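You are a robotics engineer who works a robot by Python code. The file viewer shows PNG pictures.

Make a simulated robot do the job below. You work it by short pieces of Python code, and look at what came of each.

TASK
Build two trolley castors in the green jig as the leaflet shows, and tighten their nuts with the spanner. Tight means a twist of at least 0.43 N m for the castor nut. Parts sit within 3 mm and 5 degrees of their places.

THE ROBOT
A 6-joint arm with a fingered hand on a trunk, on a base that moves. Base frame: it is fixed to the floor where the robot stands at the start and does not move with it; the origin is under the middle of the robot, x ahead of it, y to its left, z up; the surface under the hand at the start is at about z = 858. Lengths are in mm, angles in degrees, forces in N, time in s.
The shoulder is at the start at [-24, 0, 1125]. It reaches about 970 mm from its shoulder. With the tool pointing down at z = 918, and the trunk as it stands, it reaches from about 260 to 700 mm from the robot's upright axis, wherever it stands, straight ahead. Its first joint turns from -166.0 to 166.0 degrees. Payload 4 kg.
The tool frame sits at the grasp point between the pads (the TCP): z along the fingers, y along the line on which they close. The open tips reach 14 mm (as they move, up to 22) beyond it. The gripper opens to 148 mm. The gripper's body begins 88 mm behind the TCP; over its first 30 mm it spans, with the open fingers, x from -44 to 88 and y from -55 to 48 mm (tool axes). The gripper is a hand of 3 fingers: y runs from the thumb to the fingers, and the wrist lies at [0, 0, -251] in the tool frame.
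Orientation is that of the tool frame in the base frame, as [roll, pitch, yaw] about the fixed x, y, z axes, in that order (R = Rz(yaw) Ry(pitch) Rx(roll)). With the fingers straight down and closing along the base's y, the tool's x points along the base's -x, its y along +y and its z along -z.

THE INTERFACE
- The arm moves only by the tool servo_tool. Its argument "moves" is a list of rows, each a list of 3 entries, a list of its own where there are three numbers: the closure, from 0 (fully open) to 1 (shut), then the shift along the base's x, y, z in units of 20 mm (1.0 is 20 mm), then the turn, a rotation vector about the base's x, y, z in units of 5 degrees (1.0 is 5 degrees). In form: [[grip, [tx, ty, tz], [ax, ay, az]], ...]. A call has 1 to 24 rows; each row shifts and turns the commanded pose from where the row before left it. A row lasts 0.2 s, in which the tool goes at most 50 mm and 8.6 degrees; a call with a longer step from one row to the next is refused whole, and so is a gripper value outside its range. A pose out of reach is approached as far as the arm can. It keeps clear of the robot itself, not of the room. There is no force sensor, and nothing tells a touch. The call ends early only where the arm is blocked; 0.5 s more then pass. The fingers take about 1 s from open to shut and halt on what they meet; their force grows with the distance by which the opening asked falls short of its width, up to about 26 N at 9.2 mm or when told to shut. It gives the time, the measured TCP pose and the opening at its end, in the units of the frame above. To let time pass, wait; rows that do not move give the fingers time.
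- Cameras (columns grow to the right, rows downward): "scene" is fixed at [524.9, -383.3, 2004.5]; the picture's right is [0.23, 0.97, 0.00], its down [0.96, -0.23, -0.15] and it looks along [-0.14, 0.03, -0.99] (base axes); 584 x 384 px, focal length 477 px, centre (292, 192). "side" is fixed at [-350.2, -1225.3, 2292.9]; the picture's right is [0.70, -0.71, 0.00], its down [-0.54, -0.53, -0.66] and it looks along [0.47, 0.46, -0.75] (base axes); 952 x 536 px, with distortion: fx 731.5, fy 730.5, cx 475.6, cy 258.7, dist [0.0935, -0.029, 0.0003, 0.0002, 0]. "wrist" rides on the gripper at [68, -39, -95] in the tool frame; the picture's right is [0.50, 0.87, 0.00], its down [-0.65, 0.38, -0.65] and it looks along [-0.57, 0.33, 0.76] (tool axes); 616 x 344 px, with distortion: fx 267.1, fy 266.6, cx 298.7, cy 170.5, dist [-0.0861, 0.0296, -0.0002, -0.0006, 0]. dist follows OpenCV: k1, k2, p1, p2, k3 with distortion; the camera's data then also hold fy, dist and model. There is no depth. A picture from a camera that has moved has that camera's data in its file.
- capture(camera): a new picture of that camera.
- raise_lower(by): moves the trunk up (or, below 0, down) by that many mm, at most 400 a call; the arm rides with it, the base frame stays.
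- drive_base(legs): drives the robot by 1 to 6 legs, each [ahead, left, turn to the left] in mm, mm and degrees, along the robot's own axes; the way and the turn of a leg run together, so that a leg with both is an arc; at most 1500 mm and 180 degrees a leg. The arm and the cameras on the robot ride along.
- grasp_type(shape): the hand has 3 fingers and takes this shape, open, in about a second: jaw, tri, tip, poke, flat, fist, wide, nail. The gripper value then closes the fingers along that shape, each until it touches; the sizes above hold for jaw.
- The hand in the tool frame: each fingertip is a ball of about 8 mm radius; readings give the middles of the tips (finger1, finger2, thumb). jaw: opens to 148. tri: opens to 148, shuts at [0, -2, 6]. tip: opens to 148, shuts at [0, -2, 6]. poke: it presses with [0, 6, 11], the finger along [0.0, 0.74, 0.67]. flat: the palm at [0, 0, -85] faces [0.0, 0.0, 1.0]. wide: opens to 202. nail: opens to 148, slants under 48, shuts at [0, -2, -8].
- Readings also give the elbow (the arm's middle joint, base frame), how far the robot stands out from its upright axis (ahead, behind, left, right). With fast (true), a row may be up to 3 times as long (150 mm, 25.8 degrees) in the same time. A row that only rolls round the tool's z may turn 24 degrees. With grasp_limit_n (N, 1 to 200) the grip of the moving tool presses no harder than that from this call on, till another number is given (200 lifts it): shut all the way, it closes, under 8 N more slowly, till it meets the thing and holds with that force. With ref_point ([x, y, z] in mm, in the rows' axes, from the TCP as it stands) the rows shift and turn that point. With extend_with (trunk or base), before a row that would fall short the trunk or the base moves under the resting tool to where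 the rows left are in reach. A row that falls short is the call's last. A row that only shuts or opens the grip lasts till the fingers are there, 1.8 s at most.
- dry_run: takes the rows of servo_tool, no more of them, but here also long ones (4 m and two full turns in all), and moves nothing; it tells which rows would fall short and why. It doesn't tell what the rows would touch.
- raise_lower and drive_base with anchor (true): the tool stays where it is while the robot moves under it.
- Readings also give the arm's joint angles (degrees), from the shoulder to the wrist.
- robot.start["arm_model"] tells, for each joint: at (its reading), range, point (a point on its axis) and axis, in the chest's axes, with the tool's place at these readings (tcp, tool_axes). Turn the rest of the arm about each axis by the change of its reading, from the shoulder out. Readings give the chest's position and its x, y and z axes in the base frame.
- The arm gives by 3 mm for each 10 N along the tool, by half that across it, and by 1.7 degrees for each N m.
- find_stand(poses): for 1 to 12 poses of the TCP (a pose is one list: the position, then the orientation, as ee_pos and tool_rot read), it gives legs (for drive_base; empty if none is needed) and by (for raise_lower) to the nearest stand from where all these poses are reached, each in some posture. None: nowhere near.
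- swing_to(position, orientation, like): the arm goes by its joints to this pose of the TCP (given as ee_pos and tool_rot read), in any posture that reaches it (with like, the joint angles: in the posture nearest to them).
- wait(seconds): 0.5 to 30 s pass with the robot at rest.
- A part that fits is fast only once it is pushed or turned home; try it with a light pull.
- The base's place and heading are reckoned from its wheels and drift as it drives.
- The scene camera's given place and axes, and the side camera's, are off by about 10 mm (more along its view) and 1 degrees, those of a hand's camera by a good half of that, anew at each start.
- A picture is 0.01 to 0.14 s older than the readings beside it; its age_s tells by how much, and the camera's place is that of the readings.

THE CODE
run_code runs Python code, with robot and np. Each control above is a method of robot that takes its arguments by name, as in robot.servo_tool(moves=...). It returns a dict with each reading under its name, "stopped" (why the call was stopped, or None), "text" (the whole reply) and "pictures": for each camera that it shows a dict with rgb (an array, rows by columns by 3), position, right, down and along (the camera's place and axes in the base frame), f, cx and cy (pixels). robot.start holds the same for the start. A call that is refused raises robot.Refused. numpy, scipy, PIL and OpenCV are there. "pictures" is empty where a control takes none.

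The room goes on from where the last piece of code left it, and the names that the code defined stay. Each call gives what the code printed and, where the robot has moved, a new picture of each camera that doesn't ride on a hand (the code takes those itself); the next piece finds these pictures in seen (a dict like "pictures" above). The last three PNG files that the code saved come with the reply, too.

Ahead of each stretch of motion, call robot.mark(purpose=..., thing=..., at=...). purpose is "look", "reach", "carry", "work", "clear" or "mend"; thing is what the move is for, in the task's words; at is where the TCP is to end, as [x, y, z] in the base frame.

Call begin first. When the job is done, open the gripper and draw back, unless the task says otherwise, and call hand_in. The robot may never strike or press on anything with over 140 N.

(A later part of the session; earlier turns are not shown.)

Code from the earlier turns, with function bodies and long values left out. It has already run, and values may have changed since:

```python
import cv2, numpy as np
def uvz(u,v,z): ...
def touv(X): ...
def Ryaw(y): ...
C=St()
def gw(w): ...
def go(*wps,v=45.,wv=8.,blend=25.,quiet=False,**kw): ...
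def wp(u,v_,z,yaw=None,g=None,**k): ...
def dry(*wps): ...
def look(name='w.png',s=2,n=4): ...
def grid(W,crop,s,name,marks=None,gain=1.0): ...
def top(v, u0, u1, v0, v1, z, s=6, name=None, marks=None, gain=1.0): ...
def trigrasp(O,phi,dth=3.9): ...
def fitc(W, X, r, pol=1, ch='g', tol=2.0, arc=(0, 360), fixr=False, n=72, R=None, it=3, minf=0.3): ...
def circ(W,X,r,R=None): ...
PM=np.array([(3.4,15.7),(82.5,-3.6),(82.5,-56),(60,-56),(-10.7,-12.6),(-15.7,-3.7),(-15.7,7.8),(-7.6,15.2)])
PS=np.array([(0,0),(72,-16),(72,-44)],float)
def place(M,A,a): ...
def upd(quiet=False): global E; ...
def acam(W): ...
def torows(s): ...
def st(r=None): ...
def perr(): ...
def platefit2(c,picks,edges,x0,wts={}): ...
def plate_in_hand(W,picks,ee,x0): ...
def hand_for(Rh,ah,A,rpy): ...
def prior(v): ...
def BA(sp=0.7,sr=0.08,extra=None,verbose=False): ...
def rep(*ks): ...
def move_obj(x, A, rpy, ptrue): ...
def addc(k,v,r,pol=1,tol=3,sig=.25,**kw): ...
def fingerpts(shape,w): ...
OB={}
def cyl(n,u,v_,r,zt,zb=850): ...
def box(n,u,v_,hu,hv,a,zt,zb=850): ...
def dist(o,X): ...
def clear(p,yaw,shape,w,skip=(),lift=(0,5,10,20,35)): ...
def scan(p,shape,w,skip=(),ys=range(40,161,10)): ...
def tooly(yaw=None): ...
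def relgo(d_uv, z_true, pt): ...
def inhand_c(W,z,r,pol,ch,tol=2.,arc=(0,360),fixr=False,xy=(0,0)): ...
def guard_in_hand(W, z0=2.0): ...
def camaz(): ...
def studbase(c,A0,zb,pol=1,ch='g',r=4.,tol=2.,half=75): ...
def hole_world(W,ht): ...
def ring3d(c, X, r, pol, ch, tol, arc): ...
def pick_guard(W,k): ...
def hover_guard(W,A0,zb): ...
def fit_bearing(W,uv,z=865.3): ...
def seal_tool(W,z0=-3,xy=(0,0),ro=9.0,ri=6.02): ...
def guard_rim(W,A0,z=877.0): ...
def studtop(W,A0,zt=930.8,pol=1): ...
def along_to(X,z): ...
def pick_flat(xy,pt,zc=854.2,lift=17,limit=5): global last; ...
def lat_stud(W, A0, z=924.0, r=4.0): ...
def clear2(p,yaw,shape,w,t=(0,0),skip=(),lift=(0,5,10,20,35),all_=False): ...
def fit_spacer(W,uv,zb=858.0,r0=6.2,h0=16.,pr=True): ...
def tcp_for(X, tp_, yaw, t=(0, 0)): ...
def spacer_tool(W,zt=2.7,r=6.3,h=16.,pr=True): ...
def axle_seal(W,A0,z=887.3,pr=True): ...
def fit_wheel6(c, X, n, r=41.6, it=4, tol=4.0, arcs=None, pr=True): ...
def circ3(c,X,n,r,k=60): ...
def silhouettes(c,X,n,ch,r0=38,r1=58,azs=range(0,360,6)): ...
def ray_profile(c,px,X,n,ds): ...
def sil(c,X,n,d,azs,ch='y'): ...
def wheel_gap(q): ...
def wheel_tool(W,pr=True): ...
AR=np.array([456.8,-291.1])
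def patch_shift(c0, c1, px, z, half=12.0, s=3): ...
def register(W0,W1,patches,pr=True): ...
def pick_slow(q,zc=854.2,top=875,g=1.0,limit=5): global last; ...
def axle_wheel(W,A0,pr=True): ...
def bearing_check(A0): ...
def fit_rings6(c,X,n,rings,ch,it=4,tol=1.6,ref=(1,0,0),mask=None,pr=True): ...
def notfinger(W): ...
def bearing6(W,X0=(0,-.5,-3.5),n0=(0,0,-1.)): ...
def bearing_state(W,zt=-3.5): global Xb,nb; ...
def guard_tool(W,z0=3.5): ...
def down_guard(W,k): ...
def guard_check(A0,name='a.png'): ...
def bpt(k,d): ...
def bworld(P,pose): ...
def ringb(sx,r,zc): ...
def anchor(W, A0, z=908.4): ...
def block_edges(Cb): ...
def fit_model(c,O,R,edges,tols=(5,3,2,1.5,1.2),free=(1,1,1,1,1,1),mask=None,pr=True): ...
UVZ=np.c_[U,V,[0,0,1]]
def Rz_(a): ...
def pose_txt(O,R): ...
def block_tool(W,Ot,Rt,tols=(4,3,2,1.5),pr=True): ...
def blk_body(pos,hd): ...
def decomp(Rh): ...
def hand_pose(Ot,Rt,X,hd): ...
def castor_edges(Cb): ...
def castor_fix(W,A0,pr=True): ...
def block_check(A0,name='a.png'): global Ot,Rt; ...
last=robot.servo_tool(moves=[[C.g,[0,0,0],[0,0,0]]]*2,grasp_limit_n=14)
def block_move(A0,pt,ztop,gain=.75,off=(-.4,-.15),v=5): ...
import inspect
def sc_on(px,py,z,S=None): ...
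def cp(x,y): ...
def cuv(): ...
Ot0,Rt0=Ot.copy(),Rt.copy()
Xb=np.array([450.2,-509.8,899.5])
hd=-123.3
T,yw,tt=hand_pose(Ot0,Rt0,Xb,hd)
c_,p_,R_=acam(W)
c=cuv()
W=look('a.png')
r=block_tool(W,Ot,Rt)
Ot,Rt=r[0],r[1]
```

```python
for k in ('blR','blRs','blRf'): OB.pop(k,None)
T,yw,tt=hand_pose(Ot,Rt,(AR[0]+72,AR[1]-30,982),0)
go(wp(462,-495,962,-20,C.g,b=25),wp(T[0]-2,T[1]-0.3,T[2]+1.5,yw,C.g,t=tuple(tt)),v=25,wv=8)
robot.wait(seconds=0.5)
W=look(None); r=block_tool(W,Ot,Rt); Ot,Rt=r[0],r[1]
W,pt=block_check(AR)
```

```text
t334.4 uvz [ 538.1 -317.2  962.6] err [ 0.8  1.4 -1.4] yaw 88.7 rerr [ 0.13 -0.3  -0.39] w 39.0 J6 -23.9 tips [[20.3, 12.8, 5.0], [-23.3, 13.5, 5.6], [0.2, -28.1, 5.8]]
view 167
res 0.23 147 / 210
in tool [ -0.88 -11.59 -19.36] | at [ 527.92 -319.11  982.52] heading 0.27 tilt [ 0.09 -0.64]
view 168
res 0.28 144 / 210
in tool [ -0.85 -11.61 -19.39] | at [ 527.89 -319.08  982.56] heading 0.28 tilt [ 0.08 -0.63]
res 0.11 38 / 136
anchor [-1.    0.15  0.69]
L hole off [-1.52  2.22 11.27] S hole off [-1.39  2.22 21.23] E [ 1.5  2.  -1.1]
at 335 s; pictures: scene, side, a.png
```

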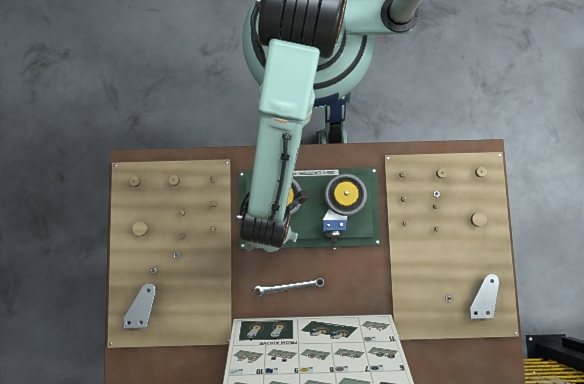

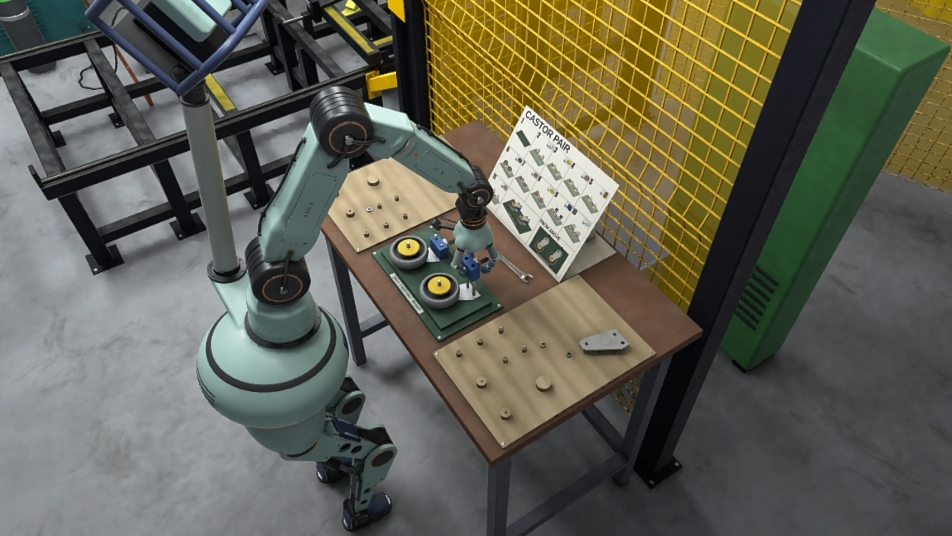

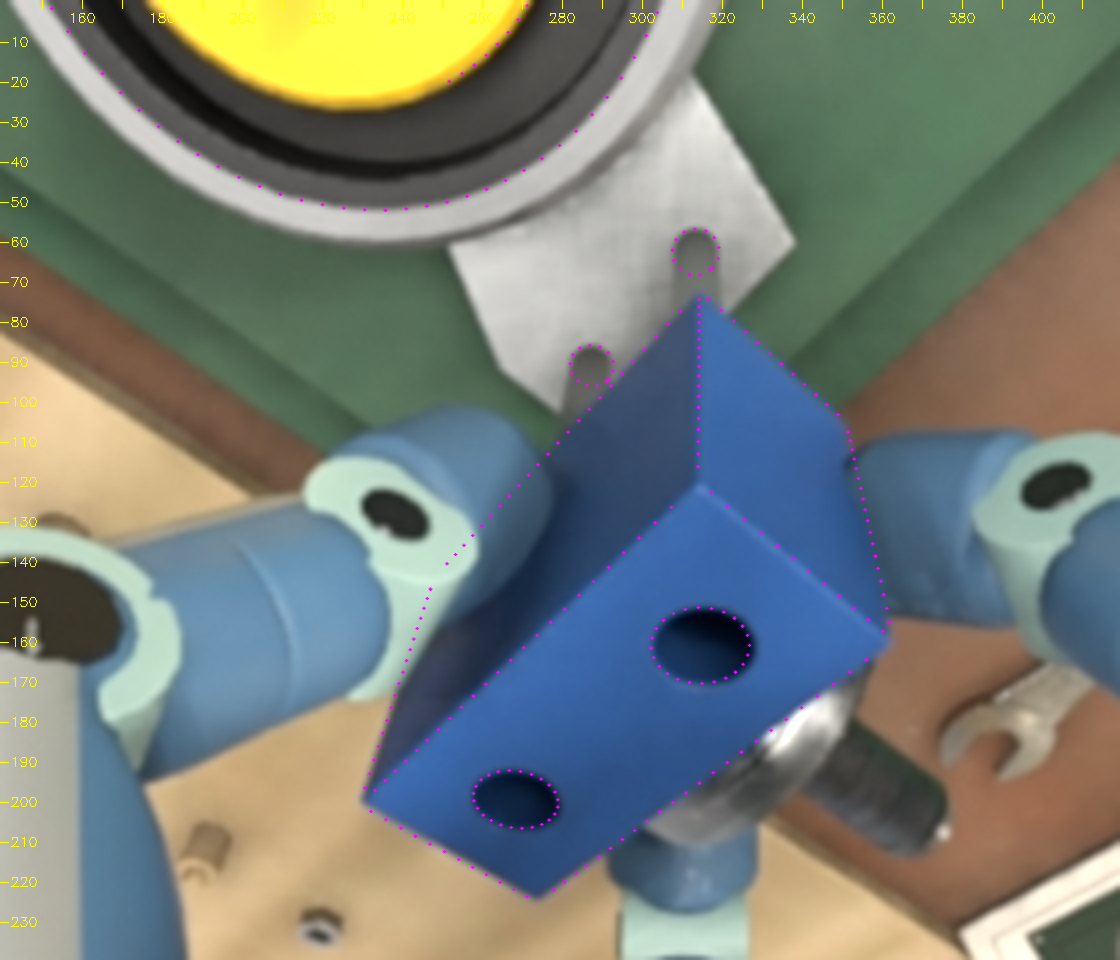

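```python
block_move(AR,pt,976)
W,pt=block_check(AR)
```

```text
step [ 0.86 -1.8  -7.45] 88.3 [-1.3  2.1]
view 169
res 0.27 146 / 210
in tool [ -0.89 -11.59 -19.35] | at [ 528.57 -320.86  973.56] heading -0.22 tilt [0.15 0.31]
res 0.08 41 / 136
anchor [-0.84  0.14  1.07]
L hole off [-1.24  0.49  2.66] S hole off [-1.35  0.49 12.59] E [ 1.   2.  -2.8]
at 336 s; pictures: scene, side, a.png
```

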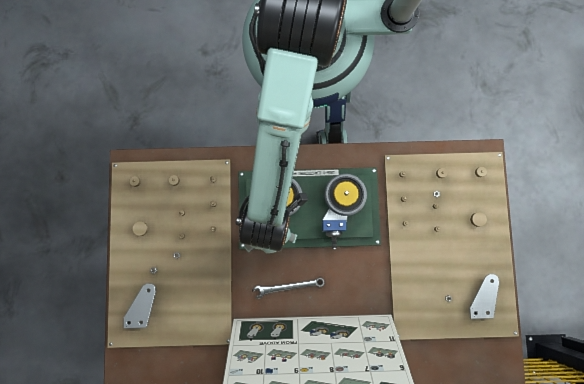

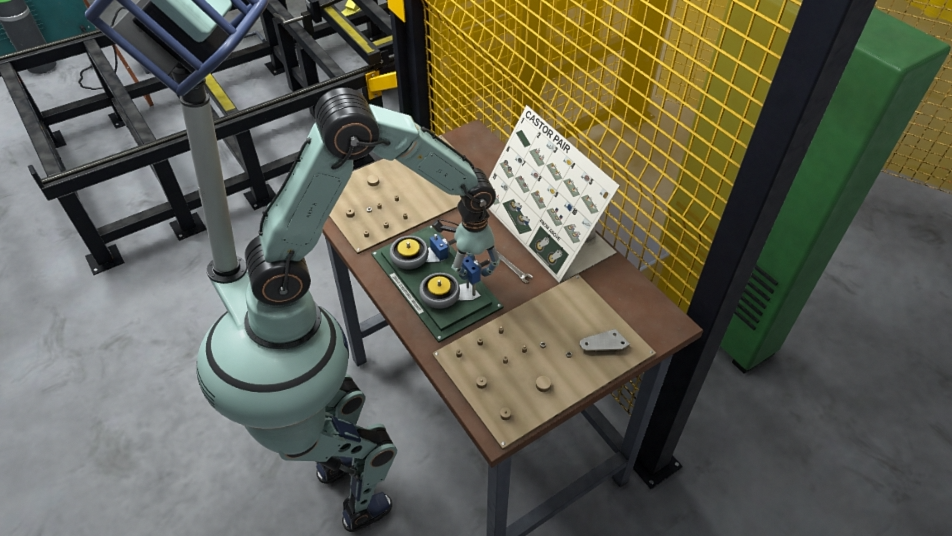

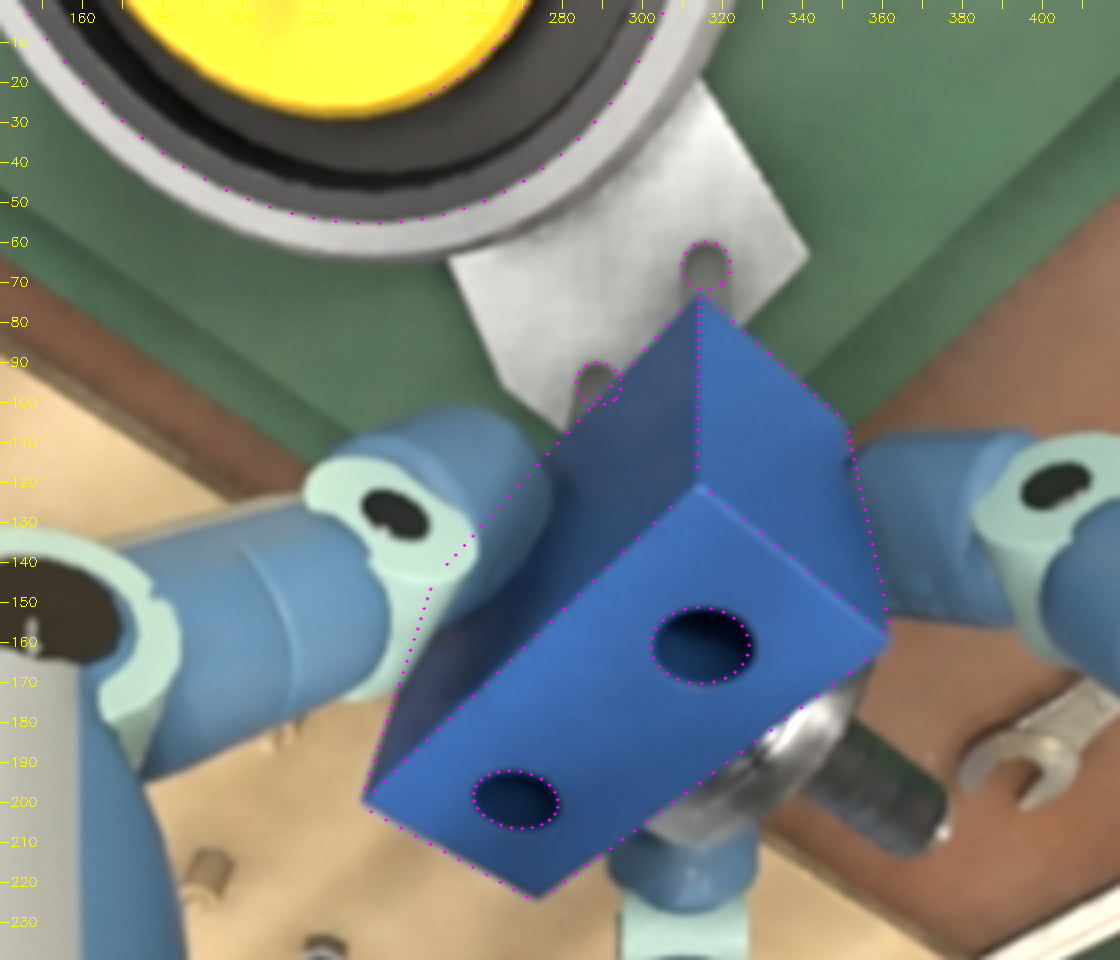

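```python
c=cuv()
go(wp(c[0]+0.7,c[1]-0.55,c[2]-0.5,C.yaw,C.g,t=tuple(C.t),v=1,b=0.2),wp(c[0]+0.7,c[1]-0.55,c[2]-18,C.yaw,C.g,t=tuple(C.t),v=3),v=3)
W,pt=block_check(AR)
c=cuv(); print(c,C.t)
for z in (925,922,919.5,917,914,910): print(z,clear2((c[0]+1,c[1]+2,z),C.yaw,'jaw',39,t=tuple(C.t),skip=('Rl','Rs'),lift=(0,)),clear2((c[0]+1,c[1]+2,z),C.yaw,'jaw',51,t=tuple(C.t),skip=('Rl','Rs'),lift=(0,)))
```

```text
t337.6 uvz [ 539.  -321.5  935.6] err [ 0.1 -0.6 -2.9] yaw 88.3 rerr [ 0.04 -0.16 -0.27] w 39.1 J6 -23.7 tips [[21.1, 11.8, 4.9], [-22.4, 12.4, 5.6], [0.2, -28.1, 5.8]]
view 170
res 0.26 146 / 210
in tool [ -0.48 -11.18 -19.43] | at [ 528.92 -322.83  955.54] heading 0.41 tilt [0.45 0.65]
res 0.09 42 / 137
anchor [-0.64  0.51 -0.29]
L hole off [ -1.08  -0.91 -16.63] S hole off [-0.89 -0.9  -6.85] E [ 0.3  0.1 -2.8]
[ 538.87297629 -320.93056611  938.53050036] [-1.29125094  2.07100374]
925 (10.6, 'wR') (7.0, 'wR')
922 (8.8, 'wR') (4.8, 'wR')
919.5 (7.1, 'wR') (3.3, 'wR')
917 (5.2, 'wR') (2.0, 'wR')
914 (3.1, 'wR') (0.2, 'wR')
910 (0.9, 'wR') (-2.7, 'wR')
at 338 s; pictures: scene, side, a.png
```

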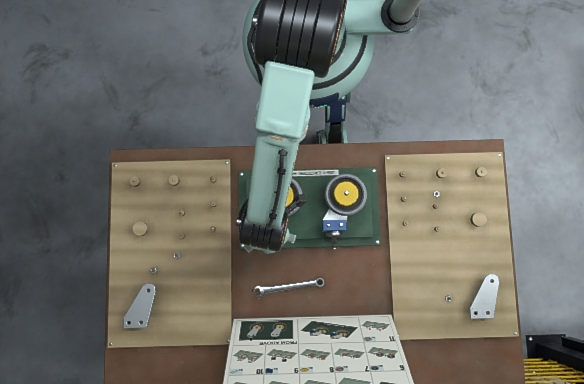

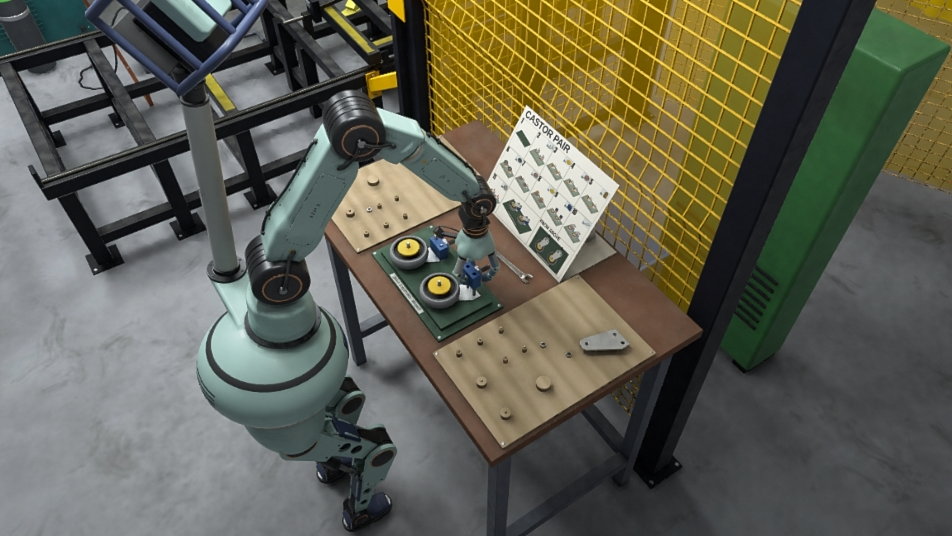

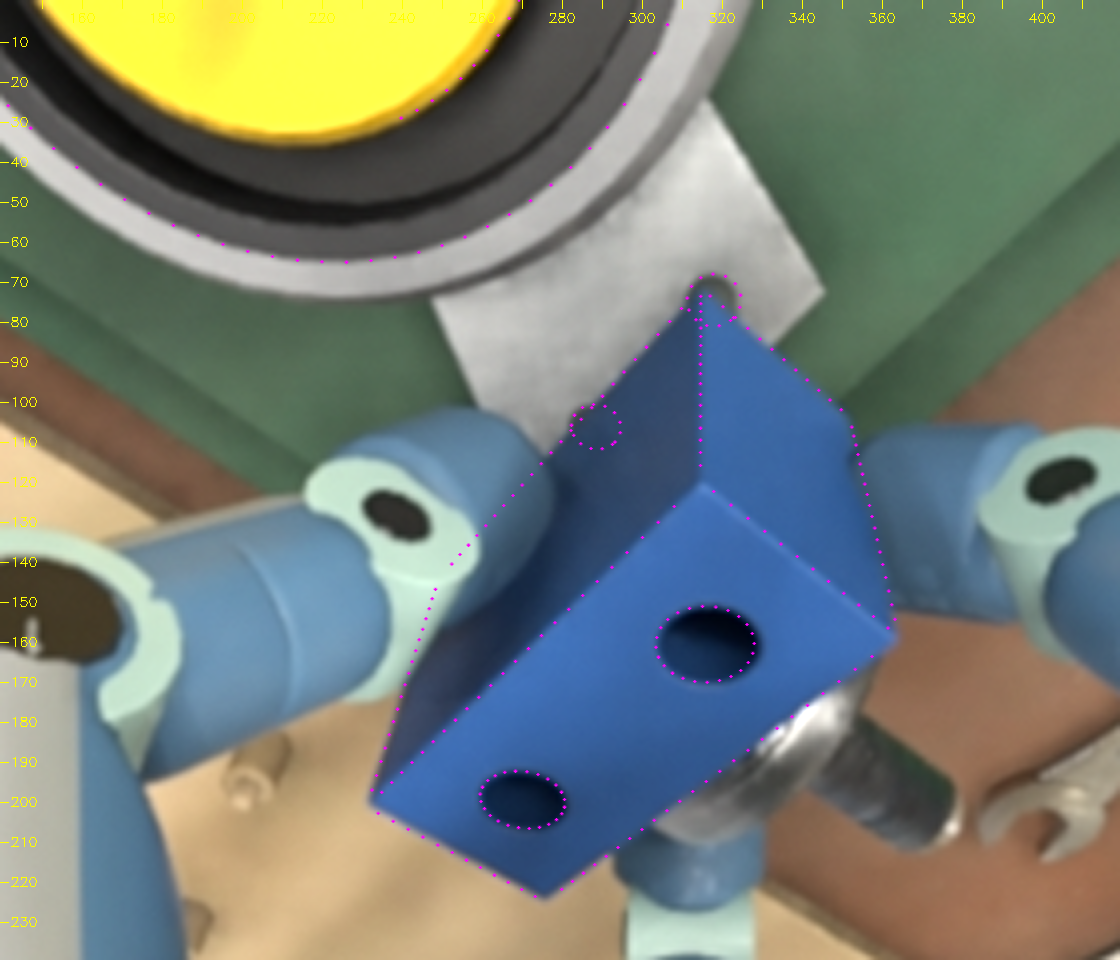

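```python
c=cuv()
go(wp(c[0]+0.4,c[1]+0.8,919.5,C.yaw,C.g,t=tuple(C.t)),v=3.5)
W,pt=block_check(AR,name='b.png')
robot.mark(purpose="clear",thing="blue block",at=list(uvz(c[0],c[1],960)))
go(dict(g=gw(49)),grasp_limit_n=200)
robot.wait(seconds=0.6)
W=look('a.png'); c_,p_,R_=acam(W)
Rw0=UVZ@np.eye(3)
r=block_tool(W,R_.T@(uvz(AR[0]+72,AR[1]-30,914.8)-p_),Rt,tols=(8,5,4,3,2,1.5))
```

```text
t339.1 uvz [ 540.  -319.9  915.7] err [ 0.7  0.2 -3.8] yaw 88.3 rerr [ 0.04 -0.16 -0.27] w 39.0 J6 -23.6 tips [[21.1, 11.8, 4.9], [-22.8, 12.8, 5.6], [0.2, -28.1, 5.8]]
view 171
res 0.23 142 / 210
in tool [ -0.33 -11.42 -19.48] | at [ 529.26 -321.71  935.36] heading -0.12 tilt [-0.04  0.43]
res 0.13 44 / 138
anchor [-0.43 -0.4   0.93]
L hole off [ -0.24  -1.04 -35.72] S hole off [ -0.3   -1.04 -25.69] E [ 0.5  0.3 -4. ]
t340.2 uvz [ 539.2 -322.   917. ] err [-0.1 -1.9 -2.5] yaw 88.3 rerr [-0.06 -0.18 -0.27] w 48.3 J6 -23.5 tips [[26.8, 15.8, 6.0], [-26.7, 15.5, 6.0], [0.3, -33.3, 6.7]]
view 172
res 0.2 150 / 210
in tool [  1.35 -11.68   1.61] | at [ 528.31 -322.49  915.86] heading 0.05 tilt [-0.04  0.1 ]
at 341 s; pictures: scene, side, b.png, a.png
```

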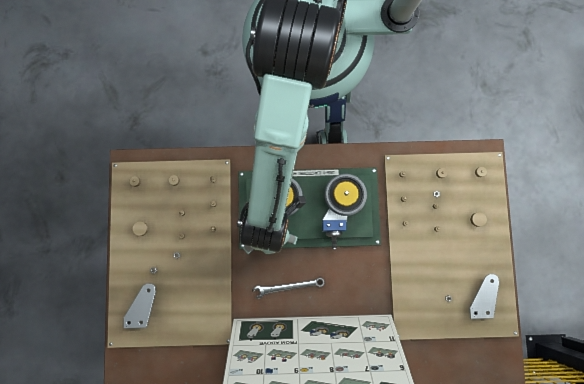

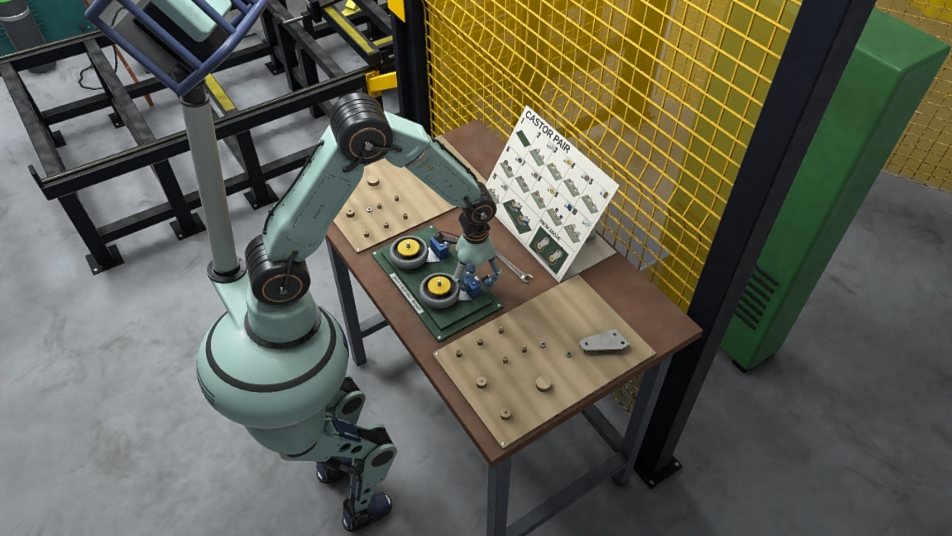

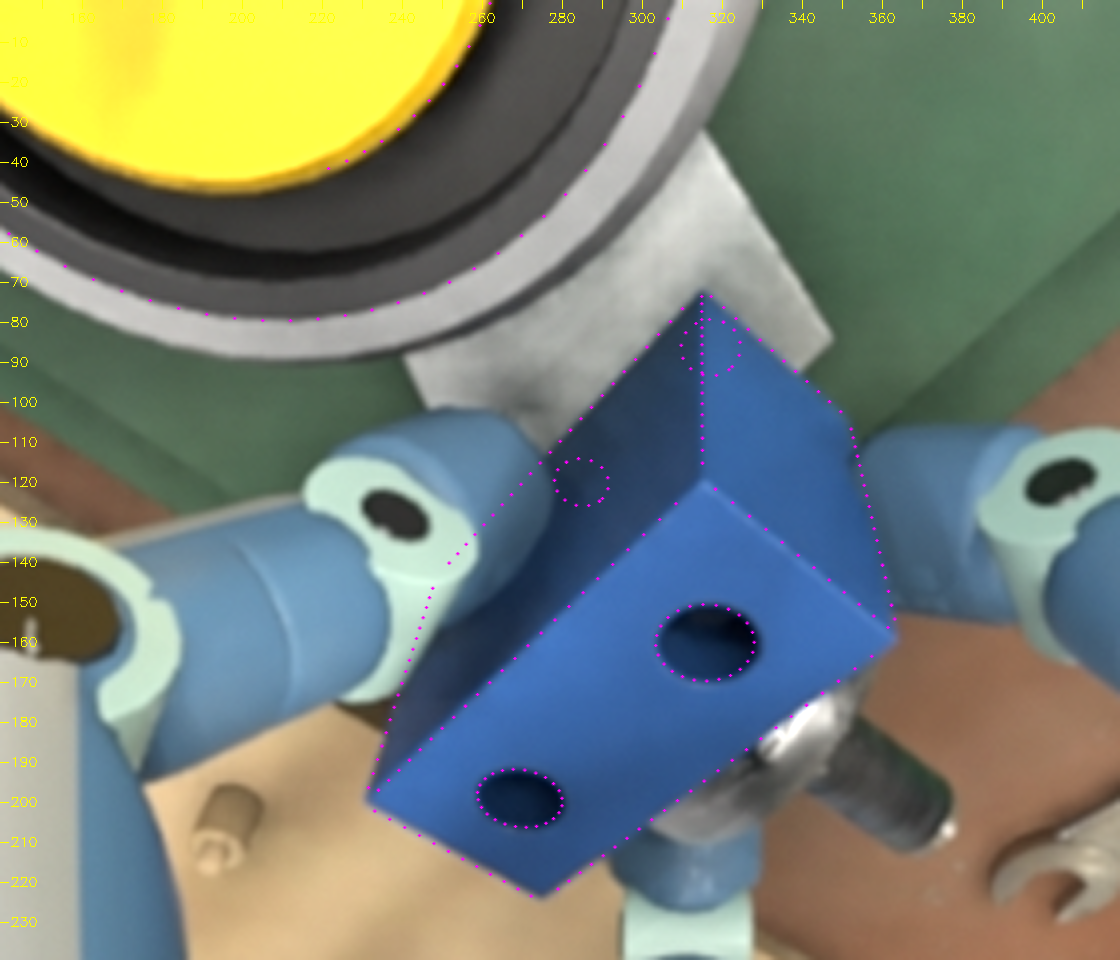

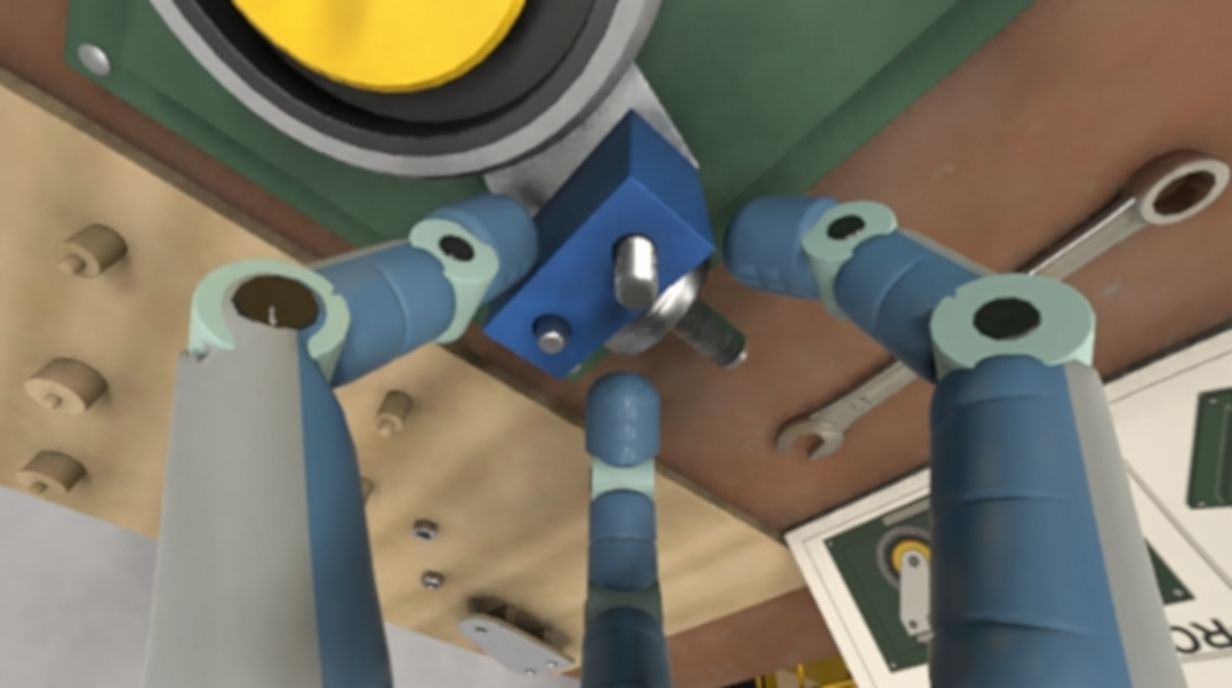

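```python
OB['bR']=('b',AR[0]+72,AR[1]-30,12,26.3,0,873,915); OB['bRd']=('b',AR[0]+91,AR[1]-30,8,19,0,875,913); OB['bRs']=('b',AR[0]+112,AR[1]-30,15,5,0,889,899)
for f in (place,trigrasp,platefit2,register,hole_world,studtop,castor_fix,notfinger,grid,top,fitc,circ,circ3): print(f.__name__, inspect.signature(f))
print(np.round(PM,1),PS)
print(trigrasp(place(PM,(0,0),0),-18))
import dis
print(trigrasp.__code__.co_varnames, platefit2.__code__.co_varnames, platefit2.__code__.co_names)
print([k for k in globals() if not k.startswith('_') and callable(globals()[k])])
```

```text
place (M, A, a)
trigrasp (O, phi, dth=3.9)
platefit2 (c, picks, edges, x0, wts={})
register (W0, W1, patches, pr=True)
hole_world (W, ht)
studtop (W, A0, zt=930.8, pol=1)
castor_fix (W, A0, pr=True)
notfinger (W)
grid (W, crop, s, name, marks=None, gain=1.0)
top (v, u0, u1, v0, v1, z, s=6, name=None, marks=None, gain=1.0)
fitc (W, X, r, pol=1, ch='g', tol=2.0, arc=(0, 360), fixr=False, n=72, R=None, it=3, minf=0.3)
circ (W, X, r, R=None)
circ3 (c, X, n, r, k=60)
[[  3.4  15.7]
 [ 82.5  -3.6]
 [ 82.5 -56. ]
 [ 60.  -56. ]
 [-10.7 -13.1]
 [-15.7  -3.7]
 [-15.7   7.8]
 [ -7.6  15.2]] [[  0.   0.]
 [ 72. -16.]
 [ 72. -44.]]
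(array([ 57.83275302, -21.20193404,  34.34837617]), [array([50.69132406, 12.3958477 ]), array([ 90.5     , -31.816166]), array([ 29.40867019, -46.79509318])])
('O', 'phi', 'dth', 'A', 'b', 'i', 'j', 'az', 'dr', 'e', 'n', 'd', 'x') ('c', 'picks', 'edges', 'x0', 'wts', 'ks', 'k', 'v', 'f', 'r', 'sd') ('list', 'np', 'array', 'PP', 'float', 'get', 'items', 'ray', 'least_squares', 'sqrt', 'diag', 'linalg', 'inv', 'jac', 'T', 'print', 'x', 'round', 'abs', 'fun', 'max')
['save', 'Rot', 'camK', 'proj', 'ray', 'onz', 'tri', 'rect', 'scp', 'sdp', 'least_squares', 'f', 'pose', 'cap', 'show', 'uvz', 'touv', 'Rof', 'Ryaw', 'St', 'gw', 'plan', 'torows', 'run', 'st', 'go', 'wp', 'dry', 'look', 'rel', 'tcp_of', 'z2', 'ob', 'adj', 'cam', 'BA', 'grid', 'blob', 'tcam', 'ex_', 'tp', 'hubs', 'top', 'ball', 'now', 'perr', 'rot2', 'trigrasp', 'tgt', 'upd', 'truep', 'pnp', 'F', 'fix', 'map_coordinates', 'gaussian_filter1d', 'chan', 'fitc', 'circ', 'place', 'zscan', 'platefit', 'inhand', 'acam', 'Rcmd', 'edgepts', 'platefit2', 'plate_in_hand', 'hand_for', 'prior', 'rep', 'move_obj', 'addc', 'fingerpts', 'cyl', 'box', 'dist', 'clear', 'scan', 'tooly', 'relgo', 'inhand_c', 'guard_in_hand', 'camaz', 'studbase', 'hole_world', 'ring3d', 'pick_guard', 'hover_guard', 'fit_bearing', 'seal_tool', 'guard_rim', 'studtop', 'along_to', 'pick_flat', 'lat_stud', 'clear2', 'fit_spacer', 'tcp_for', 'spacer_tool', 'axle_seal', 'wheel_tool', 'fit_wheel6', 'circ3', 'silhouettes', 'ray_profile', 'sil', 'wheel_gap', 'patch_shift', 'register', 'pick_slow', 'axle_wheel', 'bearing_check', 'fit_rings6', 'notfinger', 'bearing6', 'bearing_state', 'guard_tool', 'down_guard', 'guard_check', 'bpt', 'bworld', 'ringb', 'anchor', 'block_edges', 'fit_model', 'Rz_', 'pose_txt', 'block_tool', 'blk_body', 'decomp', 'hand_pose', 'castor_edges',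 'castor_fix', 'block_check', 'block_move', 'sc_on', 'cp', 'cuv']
at 341 s; pictures: none, as the robot has not moved
```

```python
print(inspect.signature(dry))
c=cuv()
P=[wp(c[0],c[1],952,88.3,gw(49),t=(0,0),v=15,b=12),wp(590,-420,958,100,gw(58),b=40),wp(723,-625,932,120.25,gw(66))]
try: print(dry(*P))
except Exception as e: print('E',e)
```

```text
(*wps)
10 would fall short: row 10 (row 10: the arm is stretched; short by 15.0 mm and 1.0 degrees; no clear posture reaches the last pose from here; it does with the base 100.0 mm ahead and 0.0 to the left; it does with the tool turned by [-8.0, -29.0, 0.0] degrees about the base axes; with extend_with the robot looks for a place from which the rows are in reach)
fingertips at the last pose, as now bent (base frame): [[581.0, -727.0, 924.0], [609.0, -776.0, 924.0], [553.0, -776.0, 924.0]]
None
at 341 s; pictures: scene, side
```

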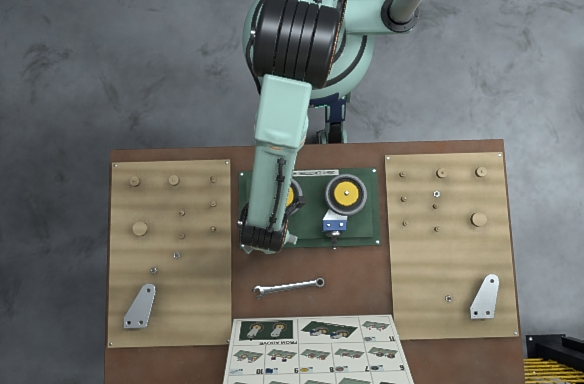

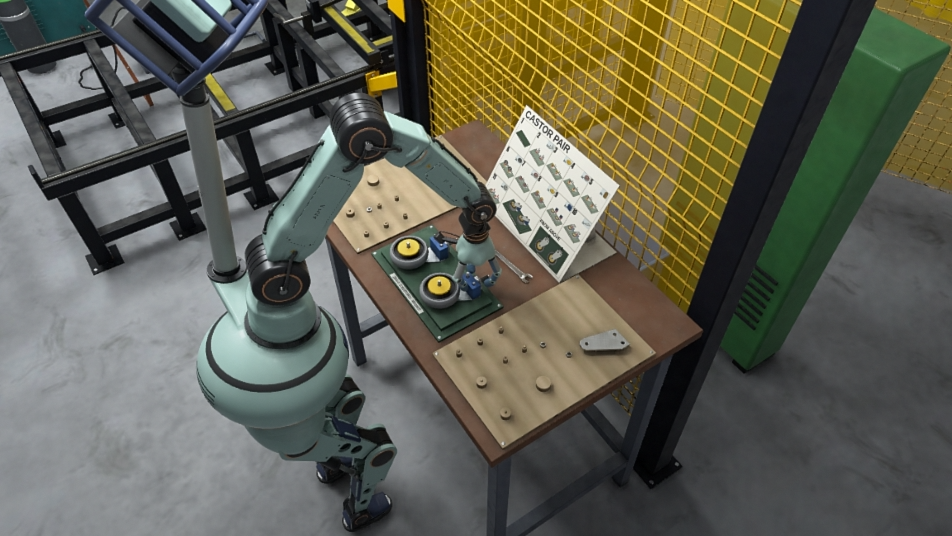

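```python
print({k:v for k,v in last.items() if k not in('pictures','text')})
print(robot.start['arm_model'])
from scipy.spatial.transform import Rotation as Ro
def pose6(u,v,z,yaw):
    R=Ryaw(yaw); return list(map(float,uvz(u,v,z)))+list(map(float,Ro.from_matrix(R).as_euler('xyz',degrees=True)))
print(pose6(539,-321,919,88.3))
for poses in ([(725,-625,881,120)],[(725,-625,881,120),(725,-625,925,120)],[(723,172,881,120),(723,172,925,120)],[(704,93,857,60),(622,-597,857,60)],[(725,-625,881,120),(725,-625,925,120),(723,172,881,120),(723,172,925,120),(457,-291,930,60),(457,-141,930,60)]):
    r=robot.find_stand(poses=[pose6(*p) for p in poses]); print(poses,r['text'][:300])
```

```text
{'stopped': None, 'time': 340.2, 'ee_pos': [462.3, -425.1, 917.0], 'tool_rot': [-177.9, 1.0, 88.0], 'width': 48.3, 'shape': 'jaw', 'fingertips': [[26.8, 15.8, 6.0], [-26.7, 15.5, 6.0], [0.3, -33.3, 6.7]], 'joint angles': [13.5, 22.5, 0.0, 115.7, 0.2, 35.9, -23.5], 'elbow': [271.0, -316.4, 1432.0], "joints allow a turn about the tool's z of": [190.0, -150.0], 'trunk travel left (down, up)': [-275.0, 42.0], 'robot x, y, heading': [92.7, -237.5, -11.7], 'stands out': [465.0, 278.0, 355.0, 260.0], 'chest position': [40.3, -226.2, 1130.4], 'chest axes': [[0.97, -0.2038, -0.1322], [0.2056, 0.9786, 0.0], [0.1294, -0.0272, 0.9912]]}
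{'at': [18.46, 4.52, 0.0, 92.19, 2.48, 76.07, -108.9], 'range': [[-164.0, 164.0], [-84.0, 118.0], [0.0, 0.0], [2.0, 147.0], [-164.0, 164.0], [-115.0, 115.0], [-172.0, 172.0]], 'point': [[30.0, 0.0, -167.5], [30.0, 0.0, 0.0], [38.4, -2.8, 112.0], [93.9, -21.3, 370.2], [202.3, -57.5, 395.1], [423.7, -131.4, 367.7], [433.0, -131.4, 298.3]], 'axis': [[0.0, 0.0, -1.0], [0.3166, 0.9486, 0.0], [0.0, 0.0, 0.0], [0.3166, 0.9486, 0.0], [0.9421, -0.3144, -0.1168], [0.3211, 0.9461, 0.043], [0.1327, 0.0, -0.9912]], 'slides': [False, False, False, False, False, False, False], 'tcp': [457.0, -131.4, 119.2], 'tool_axes': [[-0.9912, 0.0, -0.1327], [0.0, 1.0, 0.0], [0.1327, 0.0, -0.9912]]}
Traceback (most recent call last):
  File "code199", line 6, in <module>
    print(pose6(539,-321,919,88.3))
          ~~~~~^^^^^^^^^^^^^^^^^^^
  File "code199", line 5, in pose6
    R=Ryaw(yaw); return list(map(float,uvz(u,v,z)))+list(map(float,Ro.from_matrix(R).as_euler('xyz',degrees=True)))
                                                                   ~~~~~~~~~~~~~~^^^
ValueError: setting an array element with a sequence.
at 341 s; pictures: none, as the robot has not moved
```

```python
def pose6(u,v,z,yaw): return list(map(float,uvz(u,v,z)))+[180.0,0.0,float(yaw)]
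for poses in ([(725,-625,881,120)],[(725,-625,900,120)],[(725,-625,881,120),(725,-625,925,120)],[(723,172,881,120),(723,172,925,120)],[(704,93,857,60),(622,-597,857,60)],[(725,-625,881,120),(725,-625,925,120),(723,172,881,120),(723,172,925,120),(457,-291,930,60),(457,-141,930,60)]):
    r=robot.find_stand(poses=[pose6(*p) for p in poses]); print(poses,r['text'][:300])
print(touv([92.7,-237.5,0]),touv([40.3,-226.2,1130.4]))
for zz in (881,900,915):
    dry(wp(c[0],c[1],952,88.3,gw(49),t=(0,0),v=15,b=12),wp(590,-420,958,100,gw(58),b=40),wp(680,-580,925,115,gw(66)),wp(725,-625,zz,120.25,gw(66)))
```

```text
[(725, -625, 881, 120)] legs: [[150.0, -150.0, 0.0]]
by: -100.0
[(725, -625, 900, 120)] legs: [[150.0, -150.0, 0.0]]
by: -100.0
[(725, -625, 881, 120), (725, -625, 925, 120)] legs: [[150.0, -150.0, 0.0]]
by: -100.0
[(723, 172, 881, 120), (723, 172, 925, 120)] legs: [[75.0, 150.0, 0.0]]
by: 0.0
[(704, 93, 857, 60), (622, -597, 857, 60)] legs: [[75.0, 0.0, 0.0]]
by: 0.0
[(725, -625, 881, 120), (725, -625, 925, 120), (723, 172, 881, 120), (723, 172, 925, 120), (457, -291, 930, 60), (457, -141, 930, 60)] legs: [[225.0, 0.0, 0.0]]
by: -200.0
[ 139.1224312  -213.64570938    0.        ] [  85.51929665 -213.25332331 1130.4       ]
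11 would fall short: row 11 (row 11: the arm is stretched; short by 18.0 mm and 1.0 degrees; no clear posture reaches the last pose from here; it does with the base 100.0 mm ahead and 0.0 to the left; it does with the tool turned by [-8.0, -29.0, 0.0] degrees about the base axes; with extend_with the robot looks for a place from which the rows are in reach)
fingertips at the last pose, as now bent (base frame): [[583.0, -728.0, 873.0], [611.0, -776.0, 873.0], [555.0, -777.0, 873.0]]
10 would fall short: row 10 (row 10: the arm is stretched; short by 15.0 mm and 1.0 degrees; no clear posture reaches the last pose from here; it does with the base 100.0 mm ahead and 0.0 to the left; it does with the tool turned by [-8.0, -29.0, 0.0] degrees about the base axes; with extend_with the robot looks for a place from which the rows are in reach)
fingertips at the last pose, as now bent (base frame): [[583.0, -728.0, 892.0], [611.0, -776.0, 892.0], [555.0, -777.0, 892.0]]
10 would fall short: row 10 (row 10: the arm is stretched; short by 14.0 mm and 1.0 degrees; no clear posture reaches the last pose from here; it does with the base 100.0 mm ahead and 0.0 to the left; it does with the tool turned by [-8.0, -29.0, 0.0] degrees about the base axes; with extend_with the robot looks for a place from which the rows are in reach)
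fingertips at the last pose, as now bent (base frame): [[583.0, -728.0, 907.0], [611.0, -776.0, 907.0], [555.0, -777.0, 907.0]]
at 341 s; pictures: scene, side
```

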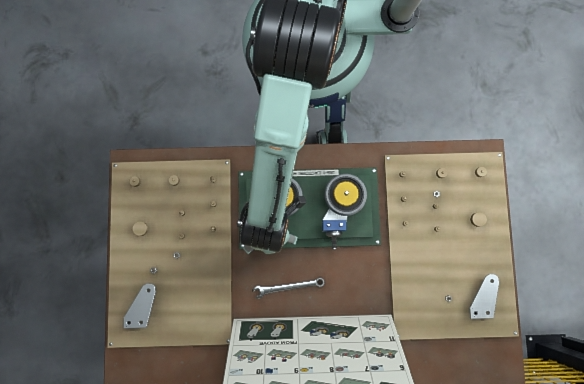

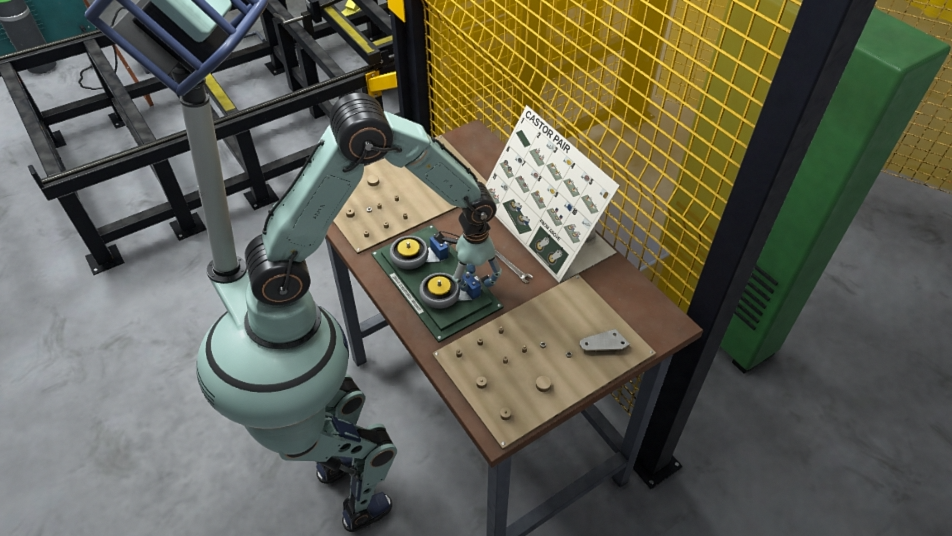

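```python
c=cuv()
robot.mark(purpose="clear",thing="blue block",at=list(uvz(c[0],c[1],955)))
go(wp(c[0],c[1],955,88.3,gw(49),t=(0,0)),v=15)
b0=np.array(last['robot x, y, heading']); e0=np.array(last['ee_pos']); tr0=last['tool_rot']
W=look(None); print('fix before',castor_fix(W,AR)[0])
robot.mark(purpose="reach",thing="cover plate",at=list(uvz(725,-625,881)))
last=robot.drive_base(legs=[[35,0,0]])
b1=np.array(last['robot x, y, heading']); e1=np.array(last['ee_pos'])
print(last['stopped'],b0,b1,e1-e0,tr0,last['tool_rot'],last['chest position'])
C.p=C.p+np.r_[(e1-e0)[:2],0]; C.yaw+=b1[2]-b0[2]
st(); upd()
W=look('a.png')
```

```text
t341.9 uvz [ 540.8 -321.6  952.1] err [ 1.6 -1.5 -2.9] yaw 88.3 rerr [-0.12  0.08 -0.3 ] w 48.7 J6 -26.4 tips [[28.2, 16.4, 5.6], [-28.0, 15.7, 6.4], [0.3, -33.3, 6.7]]
view 173
res 0.19 38 / 137
anchor [-0.81  0.95 -0.32]
fix before [-0.80771561  0.95153405 -0.32060561]
None [  92.7 -237.5  -11.7] [ 127.3 -243.2  -11.6] [34.7 -6.6 -0.3] [-179.9, 0.1, 88.0] [-179.8, 0.0, 88.1] [73.8, -233.1, 1129.9]
t343.1 uvz [ 576.1 -321.   951.8] err [ 1.6 -1.5 -3.2] yaw 88.4 rerr [-0.03  0.2  -0.3 ] w 48.7 J6 -26.4 tips [[28.2, 16.4, 5.6], [-28.0, 15.7, 6.4], [0.3, -33.3, 6.7]]
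true [ 576.09 -320.3   950.95] E [ 1.5  -0.78 -4.05] cam-ee [-0.1  1.4 -1.7] rot [ 0.04  0.19 -0.35]
view 174
at 343 s; pictures: scene, side, a.png
```

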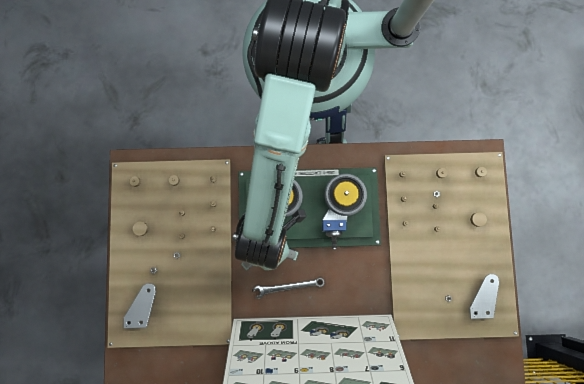

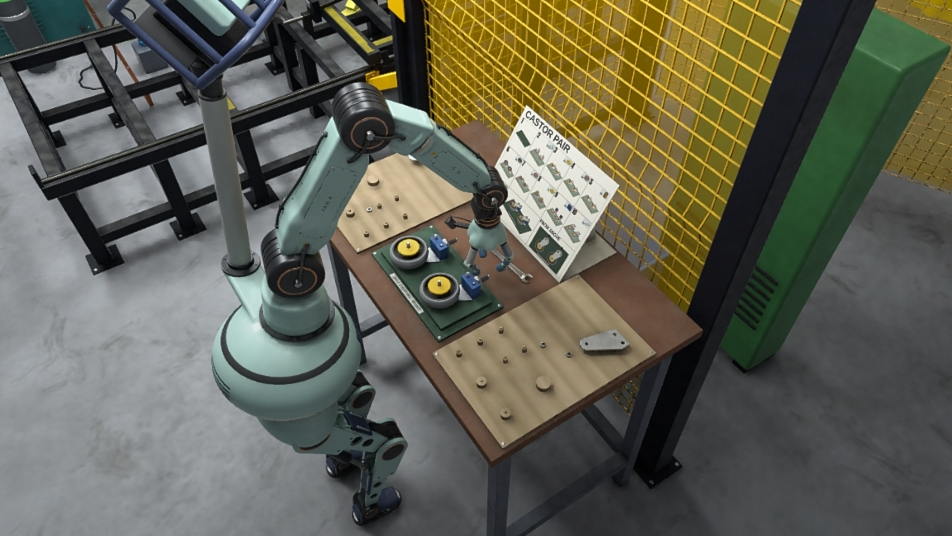

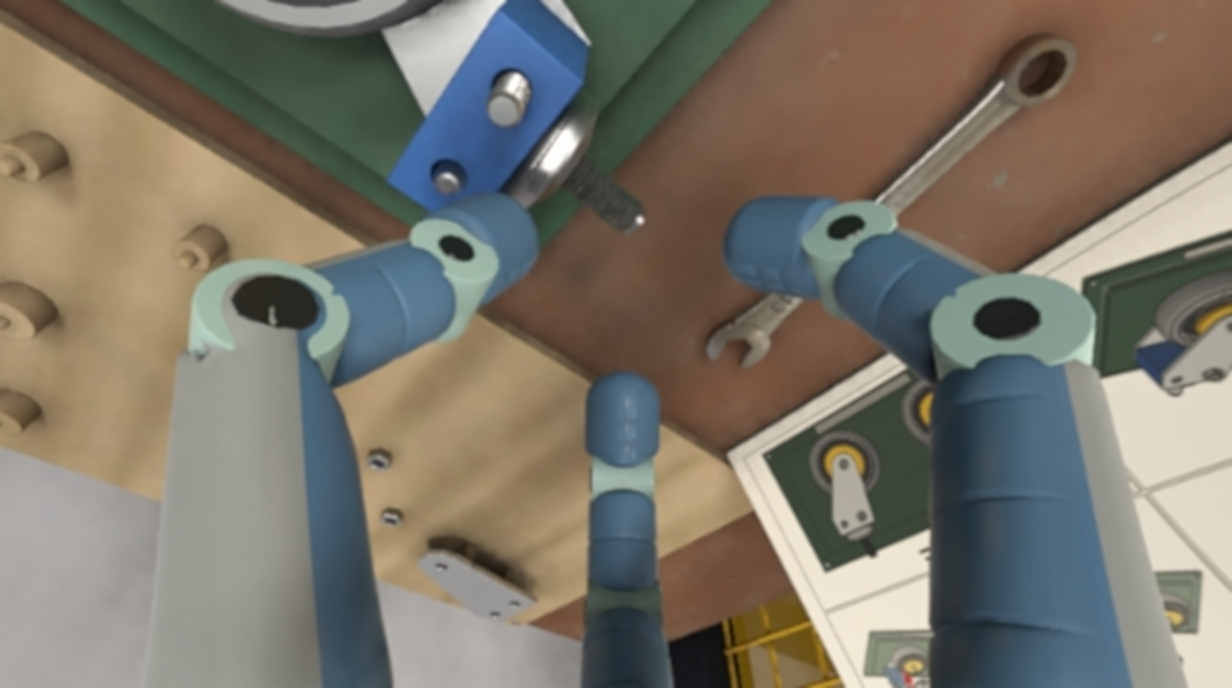

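```python
c_,p_,R_=acam(W)
Rb=UVZ.copy()
print(np.round(R_.T@UVZ,2), np.round(Rt,2))
r=block_tool(W,R_.T@(uvz(AR[0]+72,AR[1]-30,915)-p_),R_.T@UVZ,tols=(8,5,4,3,2,1.5))
P=[wp(640,-470,955,104,gw(60),b=40),wp(722,-625,928,120.25,gw(66))]
dry(*P)
```

```text
[[-0.17  0.99  0.  ]
 [ 0.99  0.17 -0.  ]
 [-0.    0.   -1.  ]] [[-0.17  0.99 -0.02]
 [ 0.98  0.17 -0.03]
 [-0.03 -0.02 -1.  ]]
res 0.21 98 / 168
in tool [  7.41 -47.32  34.05] | at [ 528.09 -321.03  917.05] heading -0.14 tilt [3.14 3.17]
8 every row is in reach
fingertips at the last pose, as now bent (base frame): [[580.0, -728.0, 918.0], [608.0, -777.0, 918.0], [551.0, -777.0, 919.0]]
at 343 s; pictures: scene, side
```

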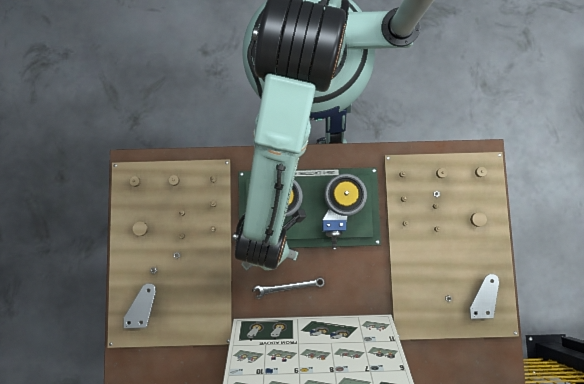

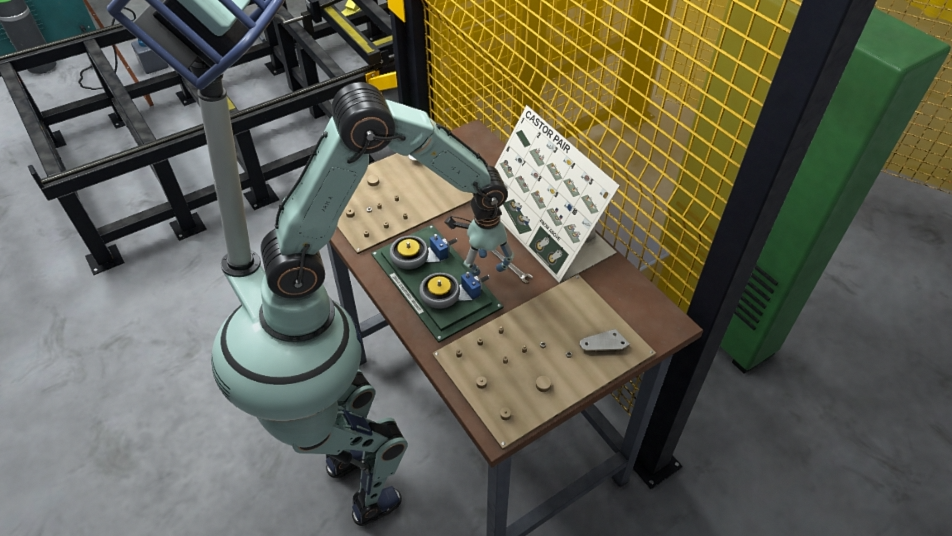

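```python
go(wp(640,-470,955,104,gw(60),b=40),wp(715,-612,925,120.25,gw(68),b=15),wp(722,-625,910,120.25,gw(68),v=15))
robot.wait(seconds=0.5); upd()
W=look('a.png')
grid(W,(180,0,450,230),4,'b.png')
```

```text
t345.2 uvz [ 721.4 -626.7  904.9] err [-0.6 -1.7 -5.1] yaw 120.2 rerr [ 0.15  0.13 -0.35] w 67.5 J6 -78.9 tips [[36.3, 21.0, 5.6], [-36.2, 21.3, 5.7], [1.0, -41.8, 5.6]]
true [ 722.22 -625.35  904.82] E [ 0.22 -0.35 -5.18] cam-ee [ 1.6  2.7 -0.2] rot [ 0.03  0.04 -0.42]
view 175
at 346 s; pictures: scene, side, a.png, b.png
```

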